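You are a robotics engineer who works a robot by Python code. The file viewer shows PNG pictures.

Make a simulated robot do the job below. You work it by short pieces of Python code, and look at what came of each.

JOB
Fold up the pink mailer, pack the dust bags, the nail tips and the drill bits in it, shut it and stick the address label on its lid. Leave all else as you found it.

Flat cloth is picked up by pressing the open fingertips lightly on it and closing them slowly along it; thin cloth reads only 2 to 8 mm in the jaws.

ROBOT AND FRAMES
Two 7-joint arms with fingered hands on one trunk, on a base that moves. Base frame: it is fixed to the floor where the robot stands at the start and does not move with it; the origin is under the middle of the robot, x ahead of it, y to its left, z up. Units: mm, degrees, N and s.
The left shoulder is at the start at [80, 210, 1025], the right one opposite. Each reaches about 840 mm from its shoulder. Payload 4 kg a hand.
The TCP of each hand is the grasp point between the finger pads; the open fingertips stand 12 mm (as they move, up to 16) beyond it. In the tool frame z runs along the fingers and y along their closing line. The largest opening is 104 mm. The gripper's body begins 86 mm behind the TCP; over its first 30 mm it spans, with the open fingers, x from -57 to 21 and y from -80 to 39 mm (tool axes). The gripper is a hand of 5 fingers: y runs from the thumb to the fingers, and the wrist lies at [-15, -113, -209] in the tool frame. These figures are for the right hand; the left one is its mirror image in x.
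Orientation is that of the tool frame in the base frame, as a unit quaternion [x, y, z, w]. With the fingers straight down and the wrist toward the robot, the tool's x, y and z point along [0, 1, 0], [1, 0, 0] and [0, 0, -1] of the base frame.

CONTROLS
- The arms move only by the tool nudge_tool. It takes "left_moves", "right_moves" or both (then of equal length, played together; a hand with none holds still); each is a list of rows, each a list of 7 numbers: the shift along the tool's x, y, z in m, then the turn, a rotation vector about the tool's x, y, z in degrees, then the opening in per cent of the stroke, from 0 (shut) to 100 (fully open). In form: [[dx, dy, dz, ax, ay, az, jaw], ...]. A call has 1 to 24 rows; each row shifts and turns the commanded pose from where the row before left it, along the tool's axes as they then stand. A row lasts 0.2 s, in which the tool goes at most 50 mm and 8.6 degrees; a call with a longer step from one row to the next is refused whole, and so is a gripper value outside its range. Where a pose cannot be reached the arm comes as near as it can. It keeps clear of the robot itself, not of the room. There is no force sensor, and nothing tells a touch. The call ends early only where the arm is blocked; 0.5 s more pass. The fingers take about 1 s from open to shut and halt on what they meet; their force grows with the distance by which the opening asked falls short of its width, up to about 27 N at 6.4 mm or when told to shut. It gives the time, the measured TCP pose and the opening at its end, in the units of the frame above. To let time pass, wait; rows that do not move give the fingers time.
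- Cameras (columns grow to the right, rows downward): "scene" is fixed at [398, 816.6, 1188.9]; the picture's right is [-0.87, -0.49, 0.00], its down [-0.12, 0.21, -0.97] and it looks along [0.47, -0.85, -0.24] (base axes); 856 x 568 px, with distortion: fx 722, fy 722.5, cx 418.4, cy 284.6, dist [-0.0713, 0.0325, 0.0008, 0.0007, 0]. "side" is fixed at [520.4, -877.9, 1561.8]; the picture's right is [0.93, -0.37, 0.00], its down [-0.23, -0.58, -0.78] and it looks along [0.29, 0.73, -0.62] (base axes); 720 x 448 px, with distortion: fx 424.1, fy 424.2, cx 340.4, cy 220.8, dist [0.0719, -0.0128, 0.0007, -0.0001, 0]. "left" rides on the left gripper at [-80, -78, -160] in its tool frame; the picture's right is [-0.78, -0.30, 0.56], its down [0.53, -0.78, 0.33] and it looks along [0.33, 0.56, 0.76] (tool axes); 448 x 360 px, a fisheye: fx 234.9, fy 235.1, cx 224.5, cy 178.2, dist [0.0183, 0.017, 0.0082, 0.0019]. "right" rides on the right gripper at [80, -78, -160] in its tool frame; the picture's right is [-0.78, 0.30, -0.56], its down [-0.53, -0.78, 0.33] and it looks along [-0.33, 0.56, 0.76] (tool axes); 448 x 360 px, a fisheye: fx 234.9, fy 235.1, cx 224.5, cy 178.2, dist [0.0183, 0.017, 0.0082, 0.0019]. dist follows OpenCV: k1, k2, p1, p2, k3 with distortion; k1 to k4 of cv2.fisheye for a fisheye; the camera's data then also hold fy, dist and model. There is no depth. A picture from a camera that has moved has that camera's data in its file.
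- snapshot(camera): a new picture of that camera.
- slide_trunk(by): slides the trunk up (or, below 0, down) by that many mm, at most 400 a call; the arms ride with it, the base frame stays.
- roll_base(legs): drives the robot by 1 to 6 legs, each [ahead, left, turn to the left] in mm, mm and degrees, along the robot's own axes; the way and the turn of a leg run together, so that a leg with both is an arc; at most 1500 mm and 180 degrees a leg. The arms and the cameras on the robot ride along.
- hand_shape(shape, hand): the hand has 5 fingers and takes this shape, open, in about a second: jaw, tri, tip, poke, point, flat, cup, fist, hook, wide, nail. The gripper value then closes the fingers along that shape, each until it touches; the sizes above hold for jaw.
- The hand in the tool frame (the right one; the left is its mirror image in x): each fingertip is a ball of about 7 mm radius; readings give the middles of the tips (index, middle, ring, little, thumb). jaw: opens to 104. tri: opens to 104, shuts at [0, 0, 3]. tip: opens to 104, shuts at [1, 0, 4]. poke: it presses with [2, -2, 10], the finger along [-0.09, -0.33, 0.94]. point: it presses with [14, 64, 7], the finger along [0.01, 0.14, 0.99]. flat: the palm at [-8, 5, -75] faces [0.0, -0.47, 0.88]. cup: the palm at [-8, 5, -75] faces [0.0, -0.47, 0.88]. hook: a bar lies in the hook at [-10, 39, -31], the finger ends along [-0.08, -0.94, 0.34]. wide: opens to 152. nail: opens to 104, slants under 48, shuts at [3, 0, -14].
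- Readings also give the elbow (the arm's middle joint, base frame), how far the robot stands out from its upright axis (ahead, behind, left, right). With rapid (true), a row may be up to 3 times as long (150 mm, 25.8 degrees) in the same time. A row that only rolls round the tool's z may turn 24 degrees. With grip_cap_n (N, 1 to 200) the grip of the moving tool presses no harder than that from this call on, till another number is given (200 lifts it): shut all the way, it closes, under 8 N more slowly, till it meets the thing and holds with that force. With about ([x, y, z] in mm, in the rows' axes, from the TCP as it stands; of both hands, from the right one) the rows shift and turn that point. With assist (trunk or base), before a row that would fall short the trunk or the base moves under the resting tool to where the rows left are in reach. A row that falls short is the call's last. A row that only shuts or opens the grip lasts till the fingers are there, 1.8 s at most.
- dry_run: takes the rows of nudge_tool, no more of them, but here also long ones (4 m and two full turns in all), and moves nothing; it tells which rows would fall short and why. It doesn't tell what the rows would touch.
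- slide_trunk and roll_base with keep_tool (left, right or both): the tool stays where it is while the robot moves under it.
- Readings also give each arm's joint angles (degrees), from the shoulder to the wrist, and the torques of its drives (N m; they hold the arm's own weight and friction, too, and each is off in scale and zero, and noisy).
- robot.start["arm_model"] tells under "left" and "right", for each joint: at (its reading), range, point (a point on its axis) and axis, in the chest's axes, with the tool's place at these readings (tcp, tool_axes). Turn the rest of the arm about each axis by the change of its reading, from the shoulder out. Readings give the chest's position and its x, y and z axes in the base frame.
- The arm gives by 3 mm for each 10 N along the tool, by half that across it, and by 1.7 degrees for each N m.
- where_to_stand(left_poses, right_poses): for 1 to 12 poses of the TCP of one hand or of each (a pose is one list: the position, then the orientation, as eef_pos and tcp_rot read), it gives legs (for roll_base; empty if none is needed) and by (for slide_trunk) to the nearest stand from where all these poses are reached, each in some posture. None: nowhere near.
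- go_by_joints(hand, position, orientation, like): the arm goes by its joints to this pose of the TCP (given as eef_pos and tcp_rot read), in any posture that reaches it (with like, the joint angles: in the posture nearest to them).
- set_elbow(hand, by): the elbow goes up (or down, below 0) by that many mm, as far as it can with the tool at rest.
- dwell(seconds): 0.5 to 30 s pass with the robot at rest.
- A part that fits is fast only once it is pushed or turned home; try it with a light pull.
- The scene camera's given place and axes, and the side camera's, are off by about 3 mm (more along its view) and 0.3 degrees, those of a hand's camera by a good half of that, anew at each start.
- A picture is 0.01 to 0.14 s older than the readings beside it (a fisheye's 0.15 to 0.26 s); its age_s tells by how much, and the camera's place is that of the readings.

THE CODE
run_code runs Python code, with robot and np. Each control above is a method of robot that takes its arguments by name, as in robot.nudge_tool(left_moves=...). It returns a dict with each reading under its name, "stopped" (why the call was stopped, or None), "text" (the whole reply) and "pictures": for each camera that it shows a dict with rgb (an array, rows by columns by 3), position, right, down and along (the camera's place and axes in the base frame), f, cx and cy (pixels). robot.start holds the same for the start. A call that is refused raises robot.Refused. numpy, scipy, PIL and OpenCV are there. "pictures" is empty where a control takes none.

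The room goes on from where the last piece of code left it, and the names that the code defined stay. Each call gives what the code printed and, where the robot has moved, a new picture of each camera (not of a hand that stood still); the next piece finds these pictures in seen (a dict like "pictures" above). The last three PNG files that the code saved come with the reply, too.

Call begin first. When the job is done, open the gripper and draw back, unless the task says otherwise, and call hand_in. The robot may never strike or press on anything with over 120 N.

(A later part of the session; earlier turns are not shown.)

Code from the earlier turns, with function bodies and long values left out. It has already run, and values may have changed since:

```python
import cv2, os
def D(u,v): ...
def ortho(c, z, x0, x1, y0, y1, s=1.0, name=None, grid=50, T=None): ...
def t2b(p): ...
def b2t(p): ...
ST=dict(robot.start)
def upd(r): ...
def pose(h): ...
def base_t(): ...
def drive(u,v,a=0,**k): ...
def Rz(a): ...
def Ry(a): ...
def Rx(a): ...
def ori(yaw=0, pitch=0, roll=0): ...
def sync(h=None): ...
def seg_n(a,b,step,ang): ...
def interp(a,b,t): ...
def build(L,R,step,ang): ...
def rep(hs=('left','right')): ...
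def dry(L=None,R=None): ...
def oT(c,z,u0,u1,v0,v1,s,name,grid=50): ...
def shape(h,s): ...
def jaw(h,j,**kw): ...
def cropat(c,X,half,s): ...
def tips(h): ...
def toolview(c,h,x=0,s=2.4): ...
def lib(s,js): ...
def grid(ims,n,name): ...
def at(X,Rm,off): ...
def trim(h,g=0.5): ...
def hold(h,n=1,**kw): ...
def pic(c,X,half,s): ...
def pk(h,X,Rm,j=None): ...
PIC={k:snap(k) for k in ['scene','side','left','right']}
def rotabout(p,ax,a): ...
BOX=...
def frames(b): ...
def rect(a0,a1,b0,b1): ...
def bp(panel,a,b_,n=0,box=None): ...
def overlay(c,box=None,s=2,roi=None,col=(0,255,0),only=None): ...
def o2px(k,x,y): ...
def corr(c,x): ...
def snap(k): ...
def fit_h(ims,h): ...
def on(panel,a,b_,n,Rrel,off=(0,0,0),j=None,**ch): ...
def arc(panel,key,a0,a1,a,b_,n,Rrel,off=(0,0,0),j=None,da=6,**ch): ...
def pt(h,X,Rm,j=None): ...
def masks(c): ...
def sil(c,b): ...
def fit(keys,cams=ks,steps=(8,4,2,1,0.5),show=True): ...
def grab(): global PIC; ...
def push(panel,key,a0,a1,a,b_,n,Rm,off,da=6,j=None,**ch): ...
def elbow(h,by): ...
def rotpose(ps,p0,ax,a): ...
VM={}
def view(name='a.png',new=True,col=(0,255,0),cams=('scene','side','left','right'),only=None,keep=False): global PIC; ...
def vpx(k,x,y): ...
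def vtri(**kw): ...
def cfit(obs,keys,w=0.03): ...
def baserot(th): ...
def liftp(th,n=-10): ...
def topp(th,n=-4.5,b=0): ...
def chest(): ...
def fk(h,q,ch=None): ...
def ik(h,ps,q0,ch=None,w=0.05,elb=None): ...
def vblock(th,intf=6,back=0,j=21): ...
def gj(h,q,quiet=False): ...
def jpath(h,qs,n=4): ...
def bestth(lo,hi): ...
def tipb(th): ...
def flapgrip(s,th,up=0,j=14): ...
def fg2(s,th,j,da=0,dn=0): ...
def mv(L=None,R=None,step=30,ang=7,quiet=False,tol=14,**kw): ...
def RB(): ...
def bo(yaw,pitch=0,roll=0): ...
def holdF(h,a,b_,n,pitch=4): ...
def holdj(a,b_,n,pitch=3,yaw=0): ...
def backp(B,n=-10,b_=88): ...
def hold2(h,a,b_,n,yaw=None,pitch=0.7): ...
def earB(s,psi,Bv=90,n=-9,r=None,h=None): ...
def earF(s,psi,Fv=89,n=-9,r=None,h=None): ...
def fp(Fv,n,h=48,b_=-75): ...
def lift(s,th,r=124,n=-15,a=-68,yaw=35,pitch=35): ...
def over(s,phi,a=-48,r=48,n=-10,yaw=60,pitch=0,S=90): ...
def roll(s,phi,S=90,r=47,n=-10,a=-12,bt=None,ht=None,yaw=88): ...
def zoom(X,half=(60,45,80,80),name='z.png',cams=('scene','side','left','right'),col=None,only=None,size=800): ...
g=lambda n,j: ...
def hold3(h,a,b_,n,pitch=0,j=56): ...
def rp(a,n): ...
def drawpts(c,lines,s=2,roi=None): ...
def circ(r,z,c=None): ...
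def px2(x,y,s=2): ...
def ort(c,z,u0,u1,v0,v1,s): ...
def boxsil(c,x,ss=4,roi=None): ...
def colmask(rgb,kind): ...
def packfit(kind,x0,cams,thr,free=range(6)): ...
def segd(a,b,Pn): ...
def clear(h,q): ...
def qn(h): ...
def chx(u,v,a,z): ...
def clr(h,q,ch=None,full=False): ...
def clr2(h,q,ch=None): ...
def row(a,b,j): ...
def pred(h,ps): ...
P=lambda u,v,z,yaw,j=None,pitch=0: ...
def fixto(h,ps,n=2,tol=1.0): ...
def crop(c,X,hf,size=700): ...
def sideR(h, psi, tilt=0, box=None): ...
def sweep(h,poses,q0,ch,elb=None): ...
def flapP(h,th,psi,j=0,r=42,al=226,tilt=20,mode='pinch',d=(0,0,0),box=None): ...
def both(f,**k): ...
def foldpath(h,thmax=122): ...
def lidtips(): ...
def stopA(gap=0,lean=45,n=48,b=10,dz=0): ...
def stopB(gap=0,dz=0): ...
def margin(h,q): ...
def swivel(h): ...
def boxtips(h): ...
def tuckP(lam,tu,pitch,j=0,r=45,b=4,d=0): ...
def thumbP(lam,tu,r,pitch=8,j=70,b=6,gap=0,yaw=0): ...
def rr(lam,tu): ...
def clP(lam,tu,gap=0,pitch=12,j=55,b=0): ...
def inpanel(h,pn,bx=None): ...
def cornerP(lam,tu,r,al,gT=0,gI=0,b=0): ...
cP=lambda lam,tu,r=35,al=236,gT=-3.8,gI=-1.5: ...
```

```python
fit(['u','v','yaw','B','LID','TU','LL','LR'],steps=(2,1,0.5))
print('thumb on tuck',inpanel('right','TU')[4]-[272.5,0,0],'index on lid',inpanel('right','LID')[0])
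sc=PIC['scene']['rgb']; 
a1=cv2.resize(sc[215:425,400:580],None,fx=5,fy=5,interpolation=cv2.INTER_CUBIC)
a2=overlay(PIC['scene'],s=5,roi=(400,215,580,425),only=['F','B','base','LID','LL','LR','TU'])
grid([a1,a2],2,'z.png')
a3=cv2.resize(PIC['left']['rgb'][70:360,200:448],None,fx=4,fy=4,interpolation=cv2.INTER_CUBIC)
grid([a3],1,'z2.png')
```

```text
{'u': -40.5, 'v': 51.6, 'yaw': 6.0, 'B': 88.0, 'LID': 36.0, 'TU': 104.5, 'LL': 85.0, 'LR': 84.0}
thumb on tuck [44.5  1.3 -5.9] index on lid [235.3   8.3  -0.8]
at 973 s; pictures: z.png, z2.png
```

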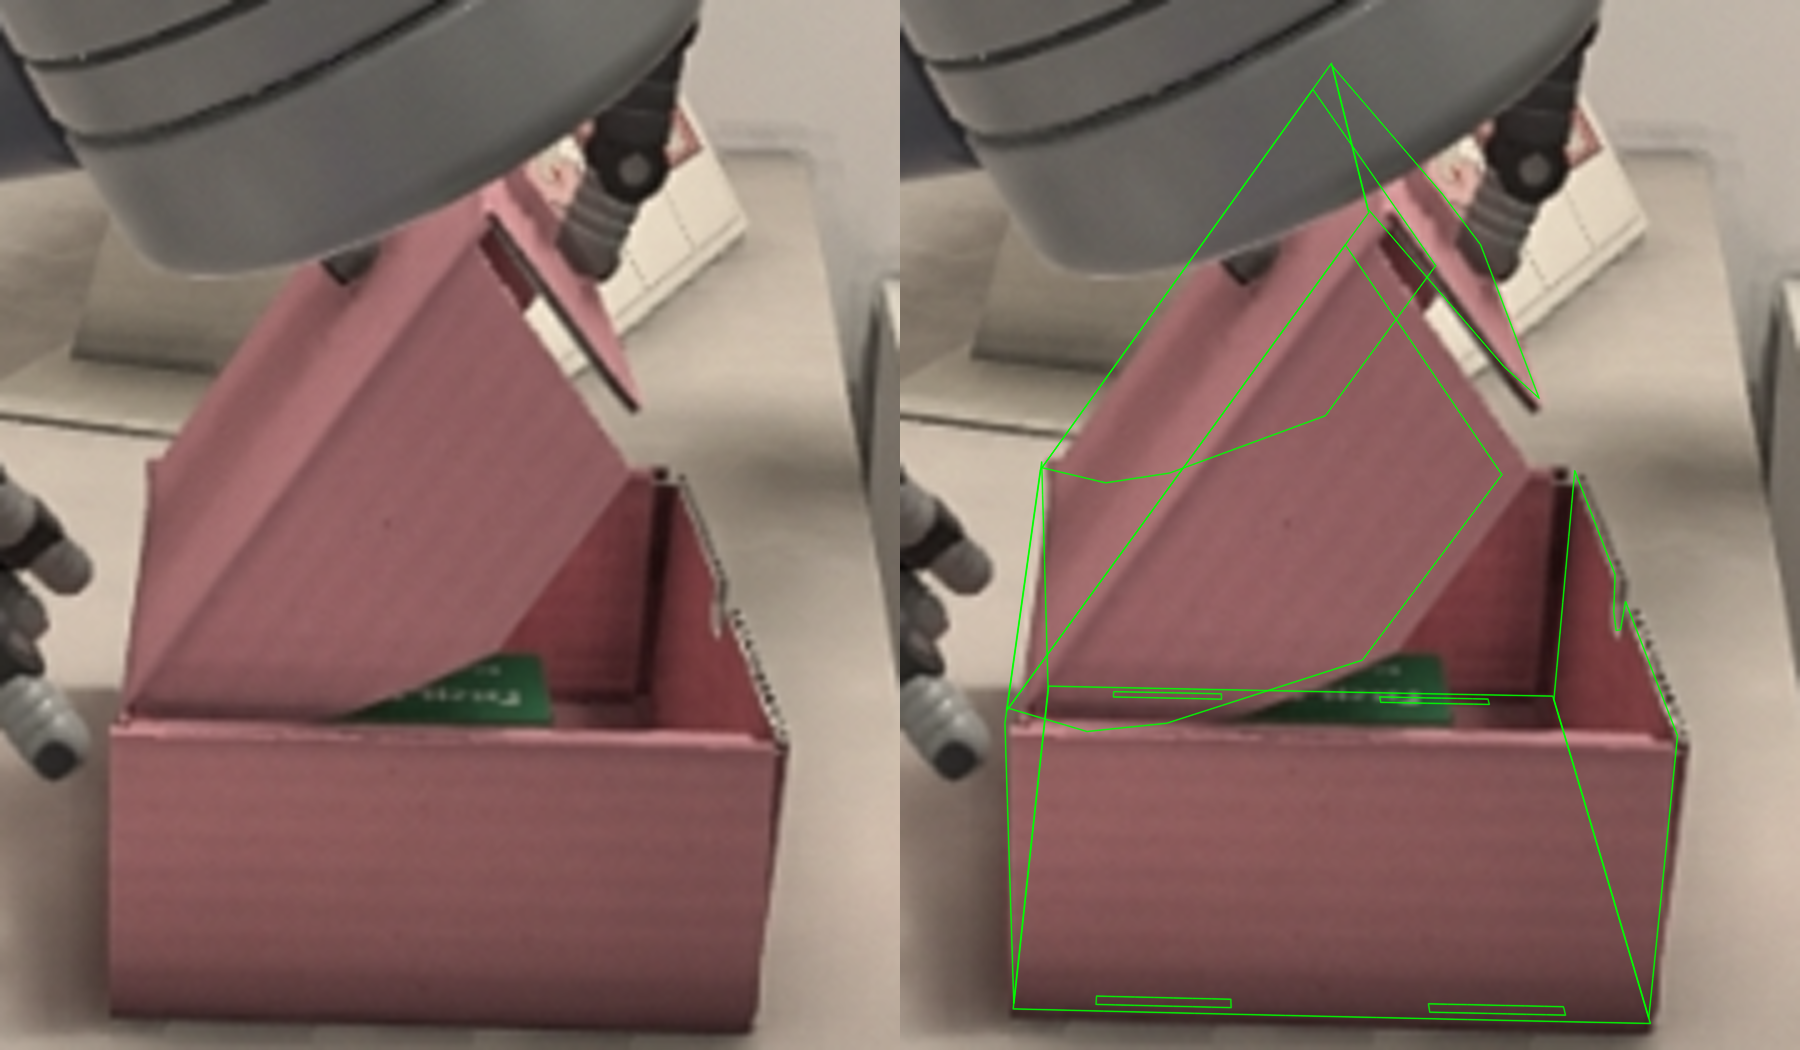

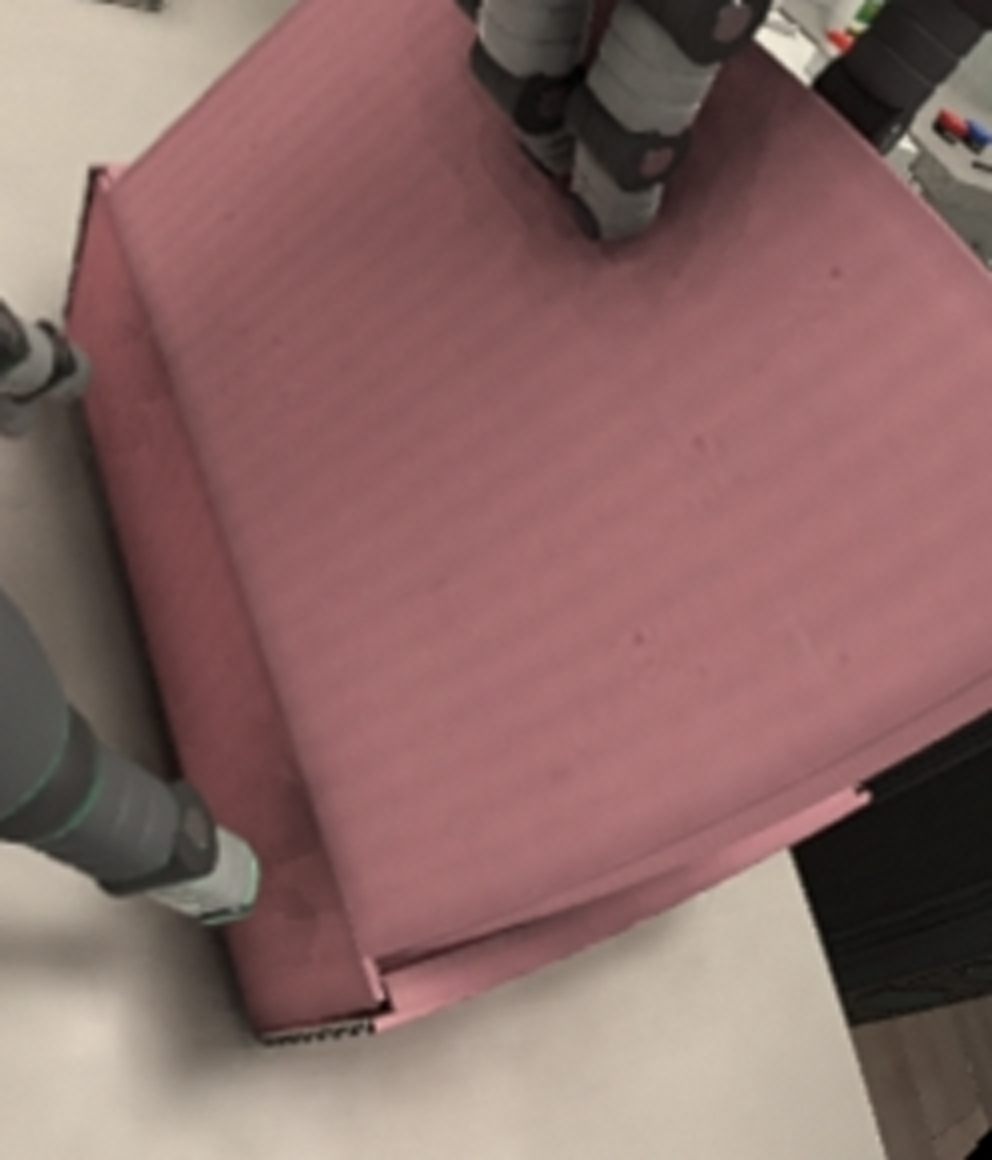

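```python
VM['scene']=(0,0,400,215,5)
obs=[('scene','LID',272.5,98,492,207),('scene','LL',243,154,628,470),('scene','LL',192,154,503,650),('scene','TU',332,80,636,408),
     ('scene','base',70.3,109,116,1014),('scene','base',-70.3,109,748,1028),('scene','B',136.3,-106,155,464),('scene','F',-136.3,-106,676,472),('scene','F',-136.3,106,780,745),('scene','LID',136.3,98,128,716)]
BOX['v']=53.5
cfit(obs,['u','yaw','B','F','LID','TU'])
print('thumb on tuck',inpanel('right','TU')[4]-[272.5,0,0],'index on lid',inpanel('right','LID')[:2]); print(boxtips('left'))
print(ST['right_joint torques'])
```

```text
{'u': -40.1, 'yaw': 6.4, 'B': 93.5, 'F': 86.7, 'LID': 29.4, 'TU': 111.2} res [0.6 0.4 2.7 0.4 0.6 0.8 0.8 0.6 1.4 1.4]
thumb on tuck [42.7 -0.2 -6.5] index on lid [[232.2   6.3  -3.8]
 [233.3 -10.3  -4.9]]
[[86.9, -48.2, 51.5], [99.0, -46.7, 39.3], [113.2, -46.4, 31.1], [137.9, -42.2, 32.6], [83.9, 72.0, 48.2]]
[0.43, 7.68, 2.75, 0.47, -0.04, -0.34, -0.03]
at 973 s; pictures: none, as the robot has not moved
```

```python
mv(L=stopA(-5.5,n=50),step=4)
print(boxtips('left'))
cP=lambda lam,tu,r=40,al=234,gT=-2,gI=-3:cornerP(lam,tu,r,al,gT,gI)
mv(R=[cP(31,107,42,233),cP(36,105,40),cP(42,104,38)],step=4,ang=3)
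def szoom(name='z.png',roi=(400,215,580,425),s=5):
    a1=cv2.resize(PIC['scene']['rgb'][roi[1]:roi[3],roi[0]:roi[2]],None,fx=s,fy=s,interpolation=cv2.INTER_CUBIC)
    a2=overlay(PIC['scene'],s=s,roi=roi,only=['F','B','base','LID','LL','LR','TU']); grid([a1,a2],2,name); VM['scene']=(0,0,roi[0],roi[1],s)
grab(); BOX.update(LID=42,TU=104)
view('a.png',new=False,only=['F','B','base','LID','LL','LR','TU']); szoom()
```

```text
left pos [ 37.5  73.5 911.6] err [-0.2  1.5 -0.4] rot [-0.2 -0.2  0. ] open 104.0 q [ 42.  61. -90.  50. 124. -77. -45.] elb [ -43.  399. 1138.]
[[75.0, -48.5, 51.1], [87.1, -47.4, 38.9], [101.2, -47.5, 30.7], [126.1, -44.1, 32.1], [75.8, 71.8, 47.6]]
right pos [ -66.9   51.2 1002.3] err [0.6 0.8 1.7] rot [-0.2  0.   0.1] open 39.7 q [ 16.  69. -99. 115.  24. -76.  74.] elb [-265. -272. 1180.]
at 977 s; pictures: scene, right, left, side, a.png, z.png
```

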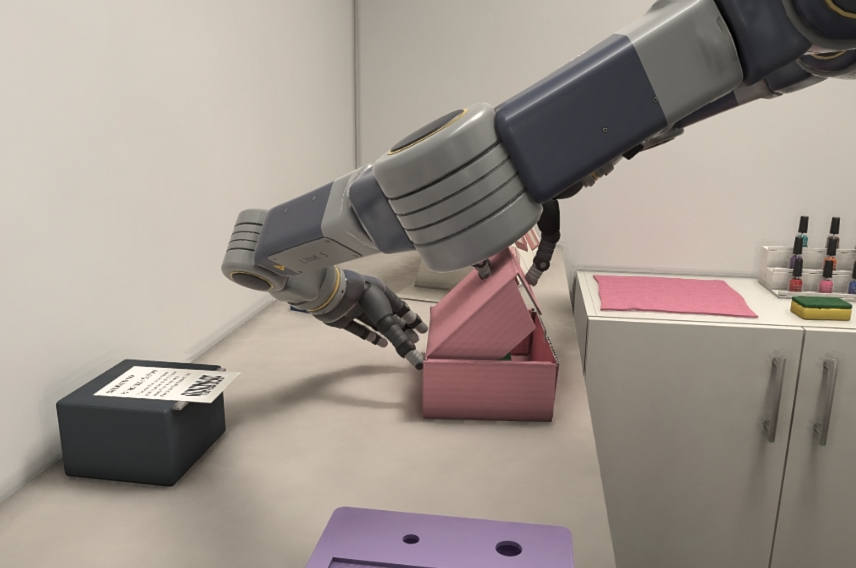

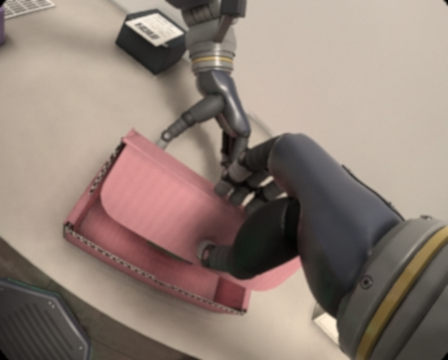

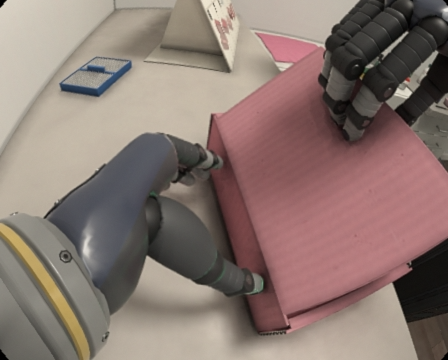

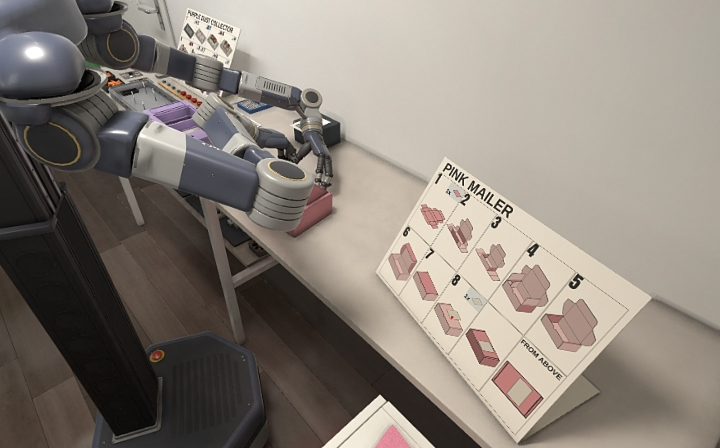

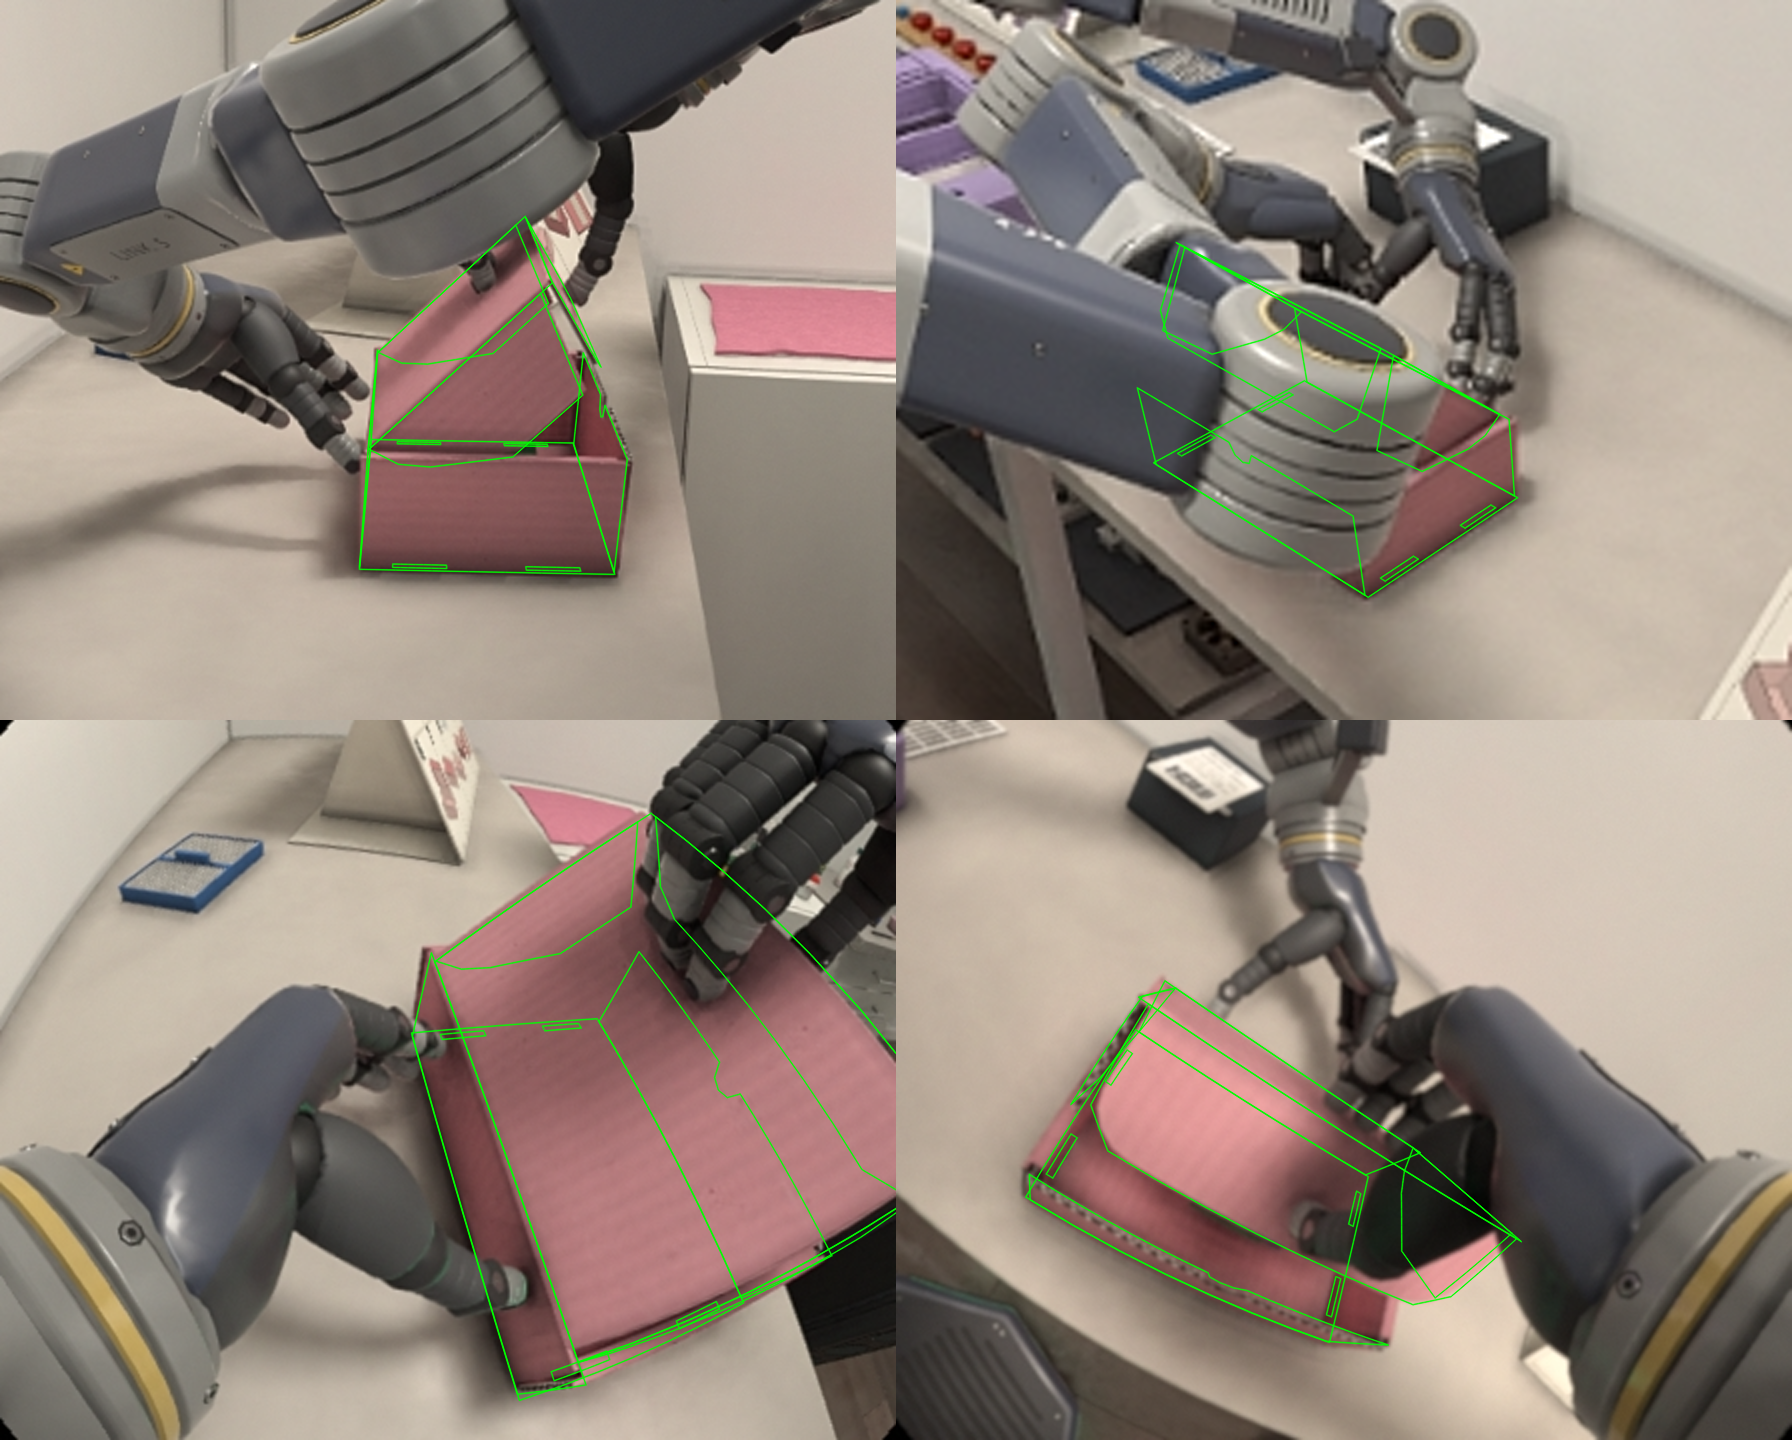

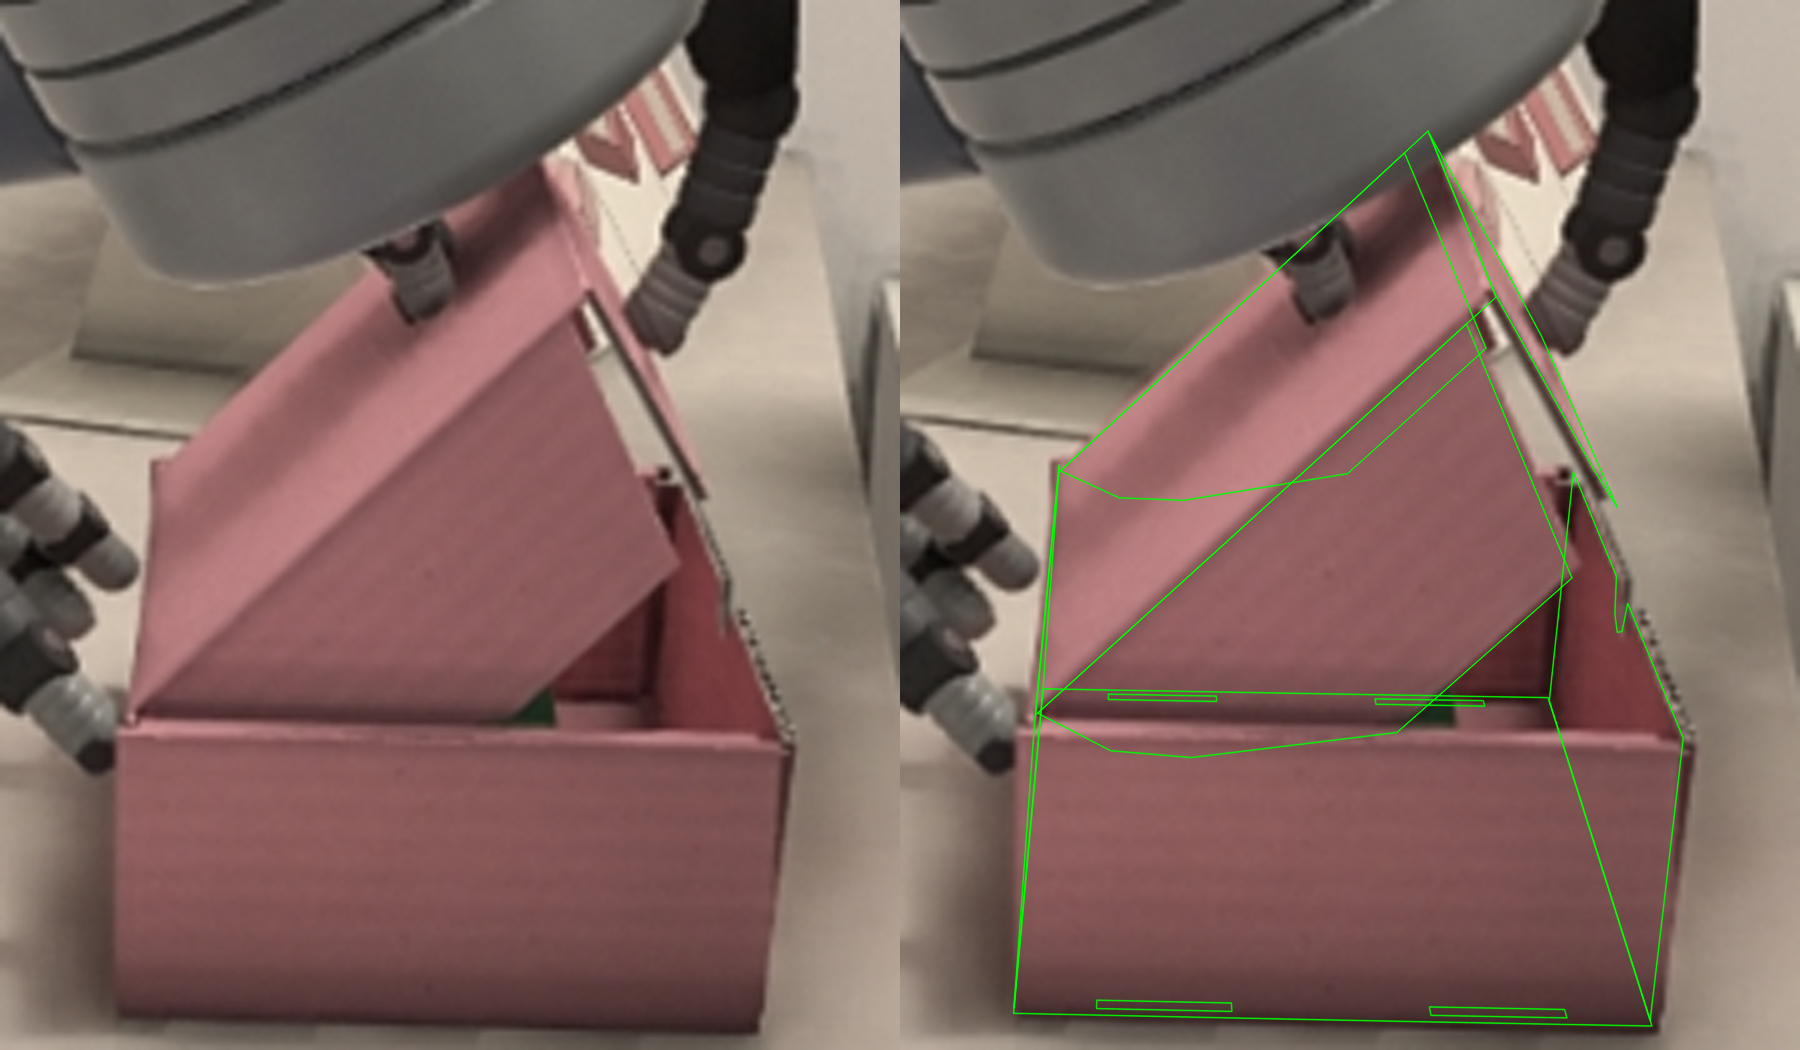

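```python
for lam in(50,56,60,64,70):
    bx=dict(BOX,LID=lam,TU=104); print(lam,((bp('TU',332,0,-1.35,bx)-bp('base',0,0,0))@RB()).round(1))
print('front top inner',((bp('F',-136.3,0,1.35)-bp('base',0,0,0))@RB()).round(1))
mv(R=[cP(49,104,36),cP(56,104,35)],step=4,ang=3)
grab(); BOX.update(LID=55.5,TU=104)
view('a.png',new=False,only=['F','B','base','LID','LL','LR','TU']); szoom()
```

```text
50 [-67.2   0.   92.5]
56 [-69.3   0.   78.4]
60 [-69.8   0.   68.9]
64 [-69.7   0.   59.4]
70 [-68.3   0.   45.2]
front top inner [-72.8   0.   66. ]
right pos [-82.   48.3 976.5] err [-0.4 -0.5 -0.8] rot [0.1 0.1 0.2] open 40.7 q [  22.   62. -114.  119.   -3.  -74.   84.] elb [-297. -284. 1151.]
at 979 s; pictures: scene, right, left, side, a.png, z.png
```

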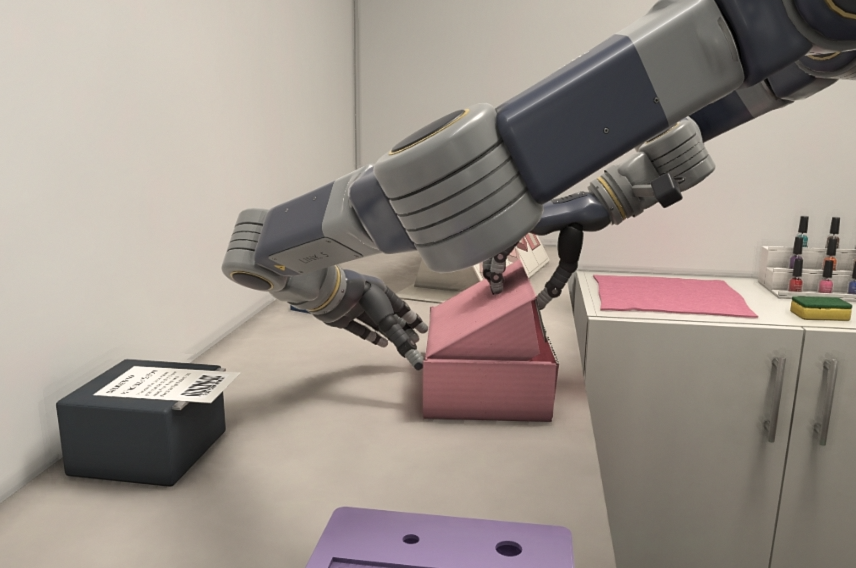

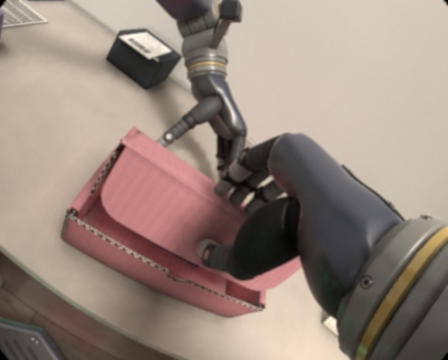

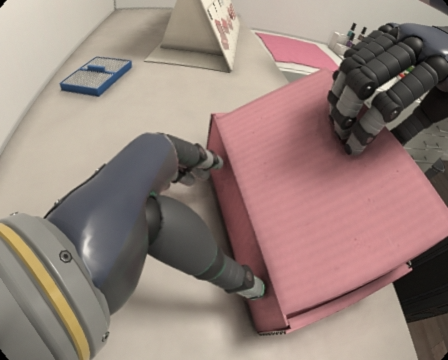

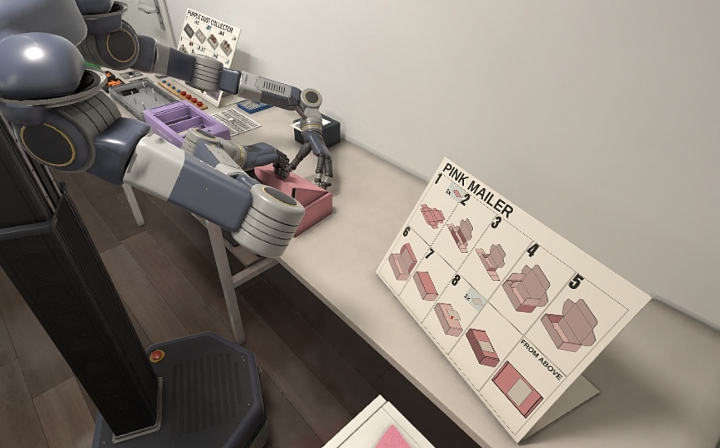

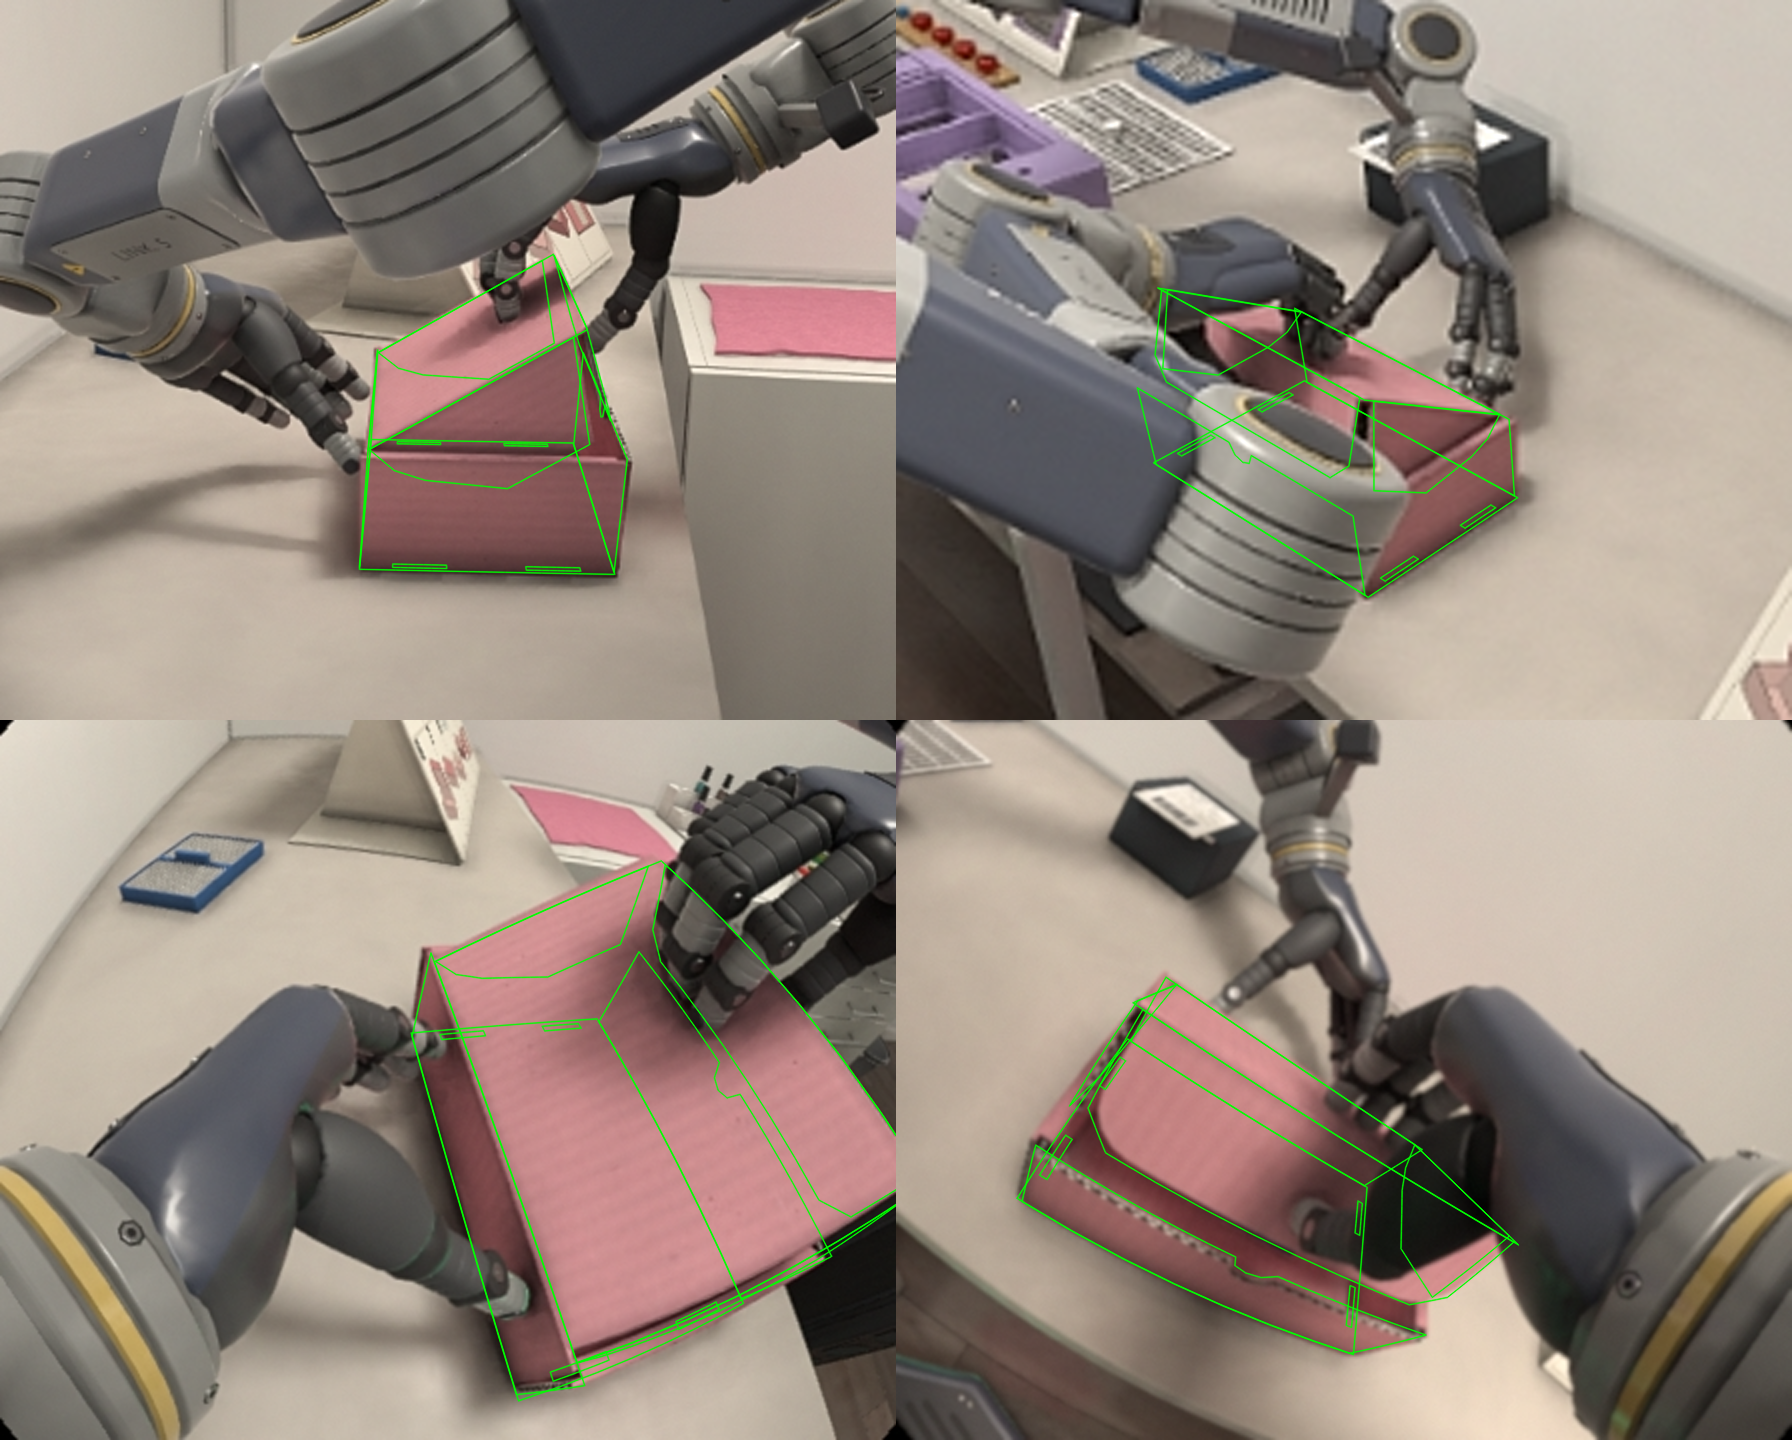

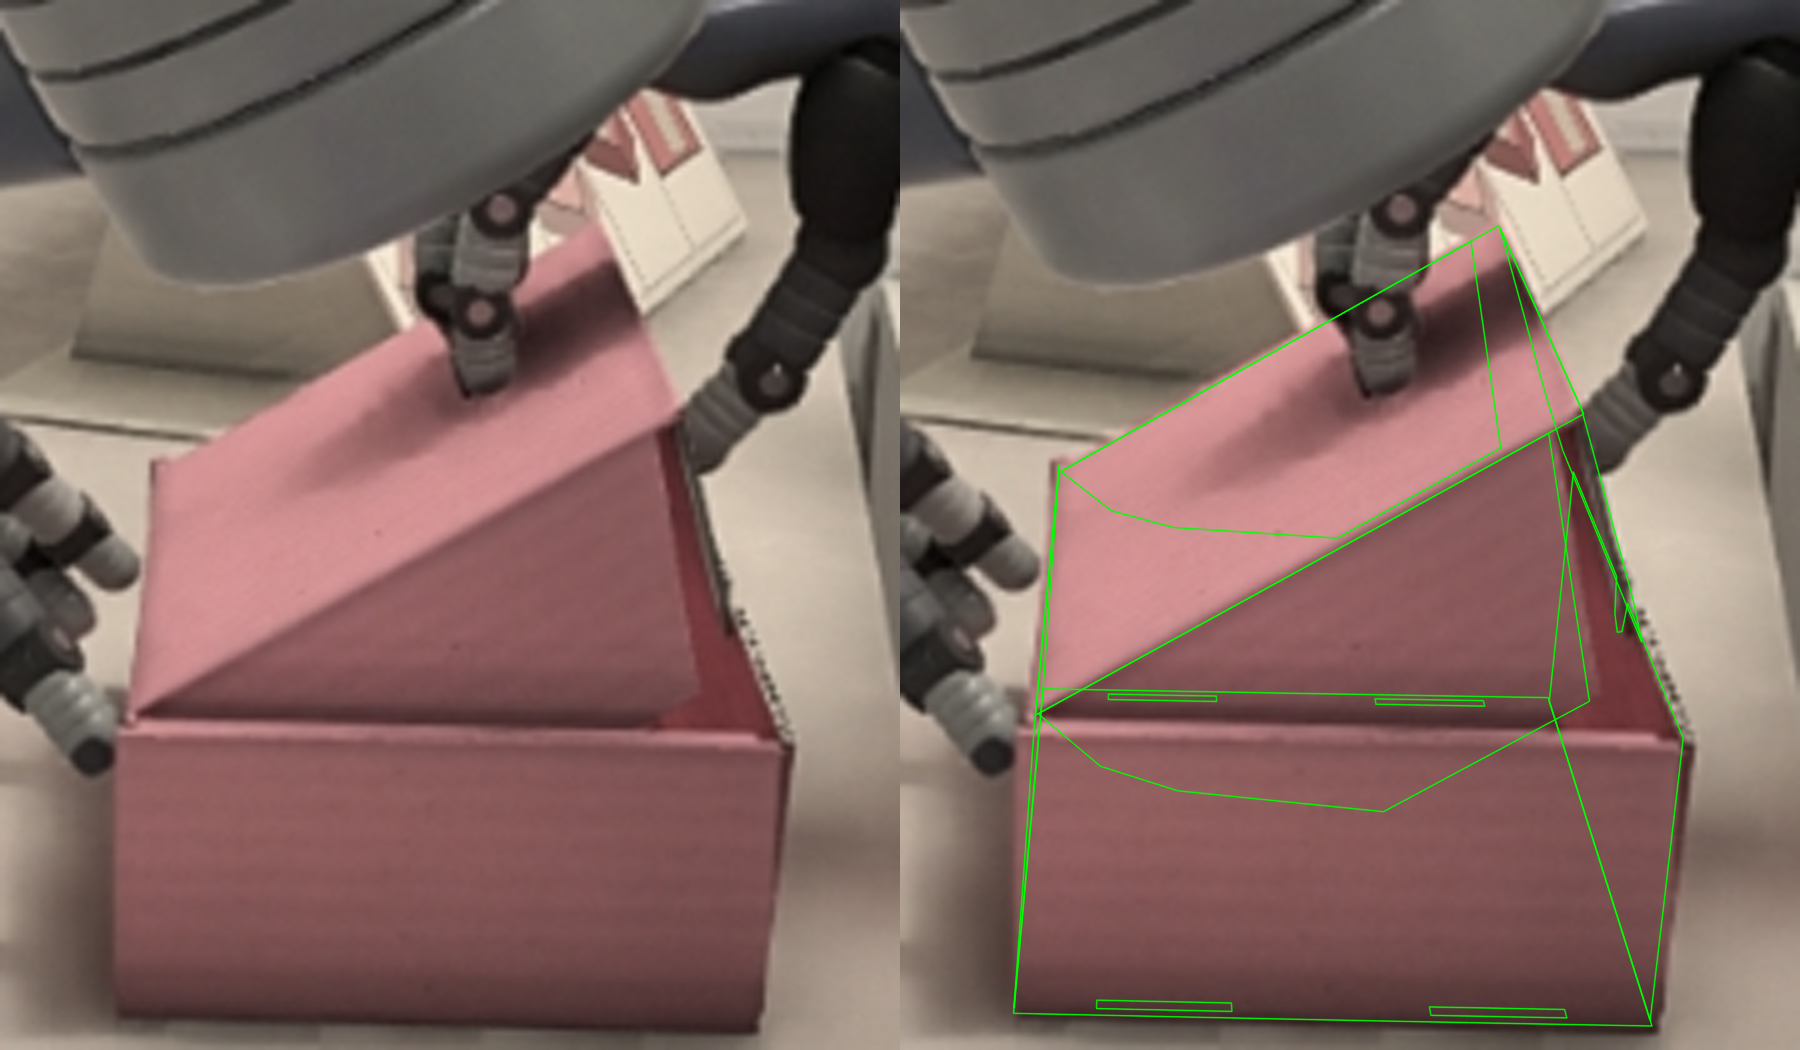

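```python
mv(R=[cP(61,104.5,34),cP(66,104,33)],step=4,ang=3)
grab(); BOX.update(LID=65.5,TU=104)
print(boxtips('right'))
view('a.png',new=False,only=['F','B','base','LID','LL','LR','TU']); szoom()
```

```text
right pos [-89.5  49.1 958.5] err [-1.3  1.1 -0.3] rot [-0.1  0.3  0.3] open 39.9 q [  26.   57. -125.  118.  -23.  -73.   93.] elb [-314. -287. 1131.]
[[-22.9, 8.3, 105.6], [-22.5, -10.0, 106.9], [-27.0, -26.5, 107.9], [-31.5, -40.9, 118.9], [-71.1, 1.1, 81.5]]
at 980 s; pictures: scene, right, side, a.png, z.png
```

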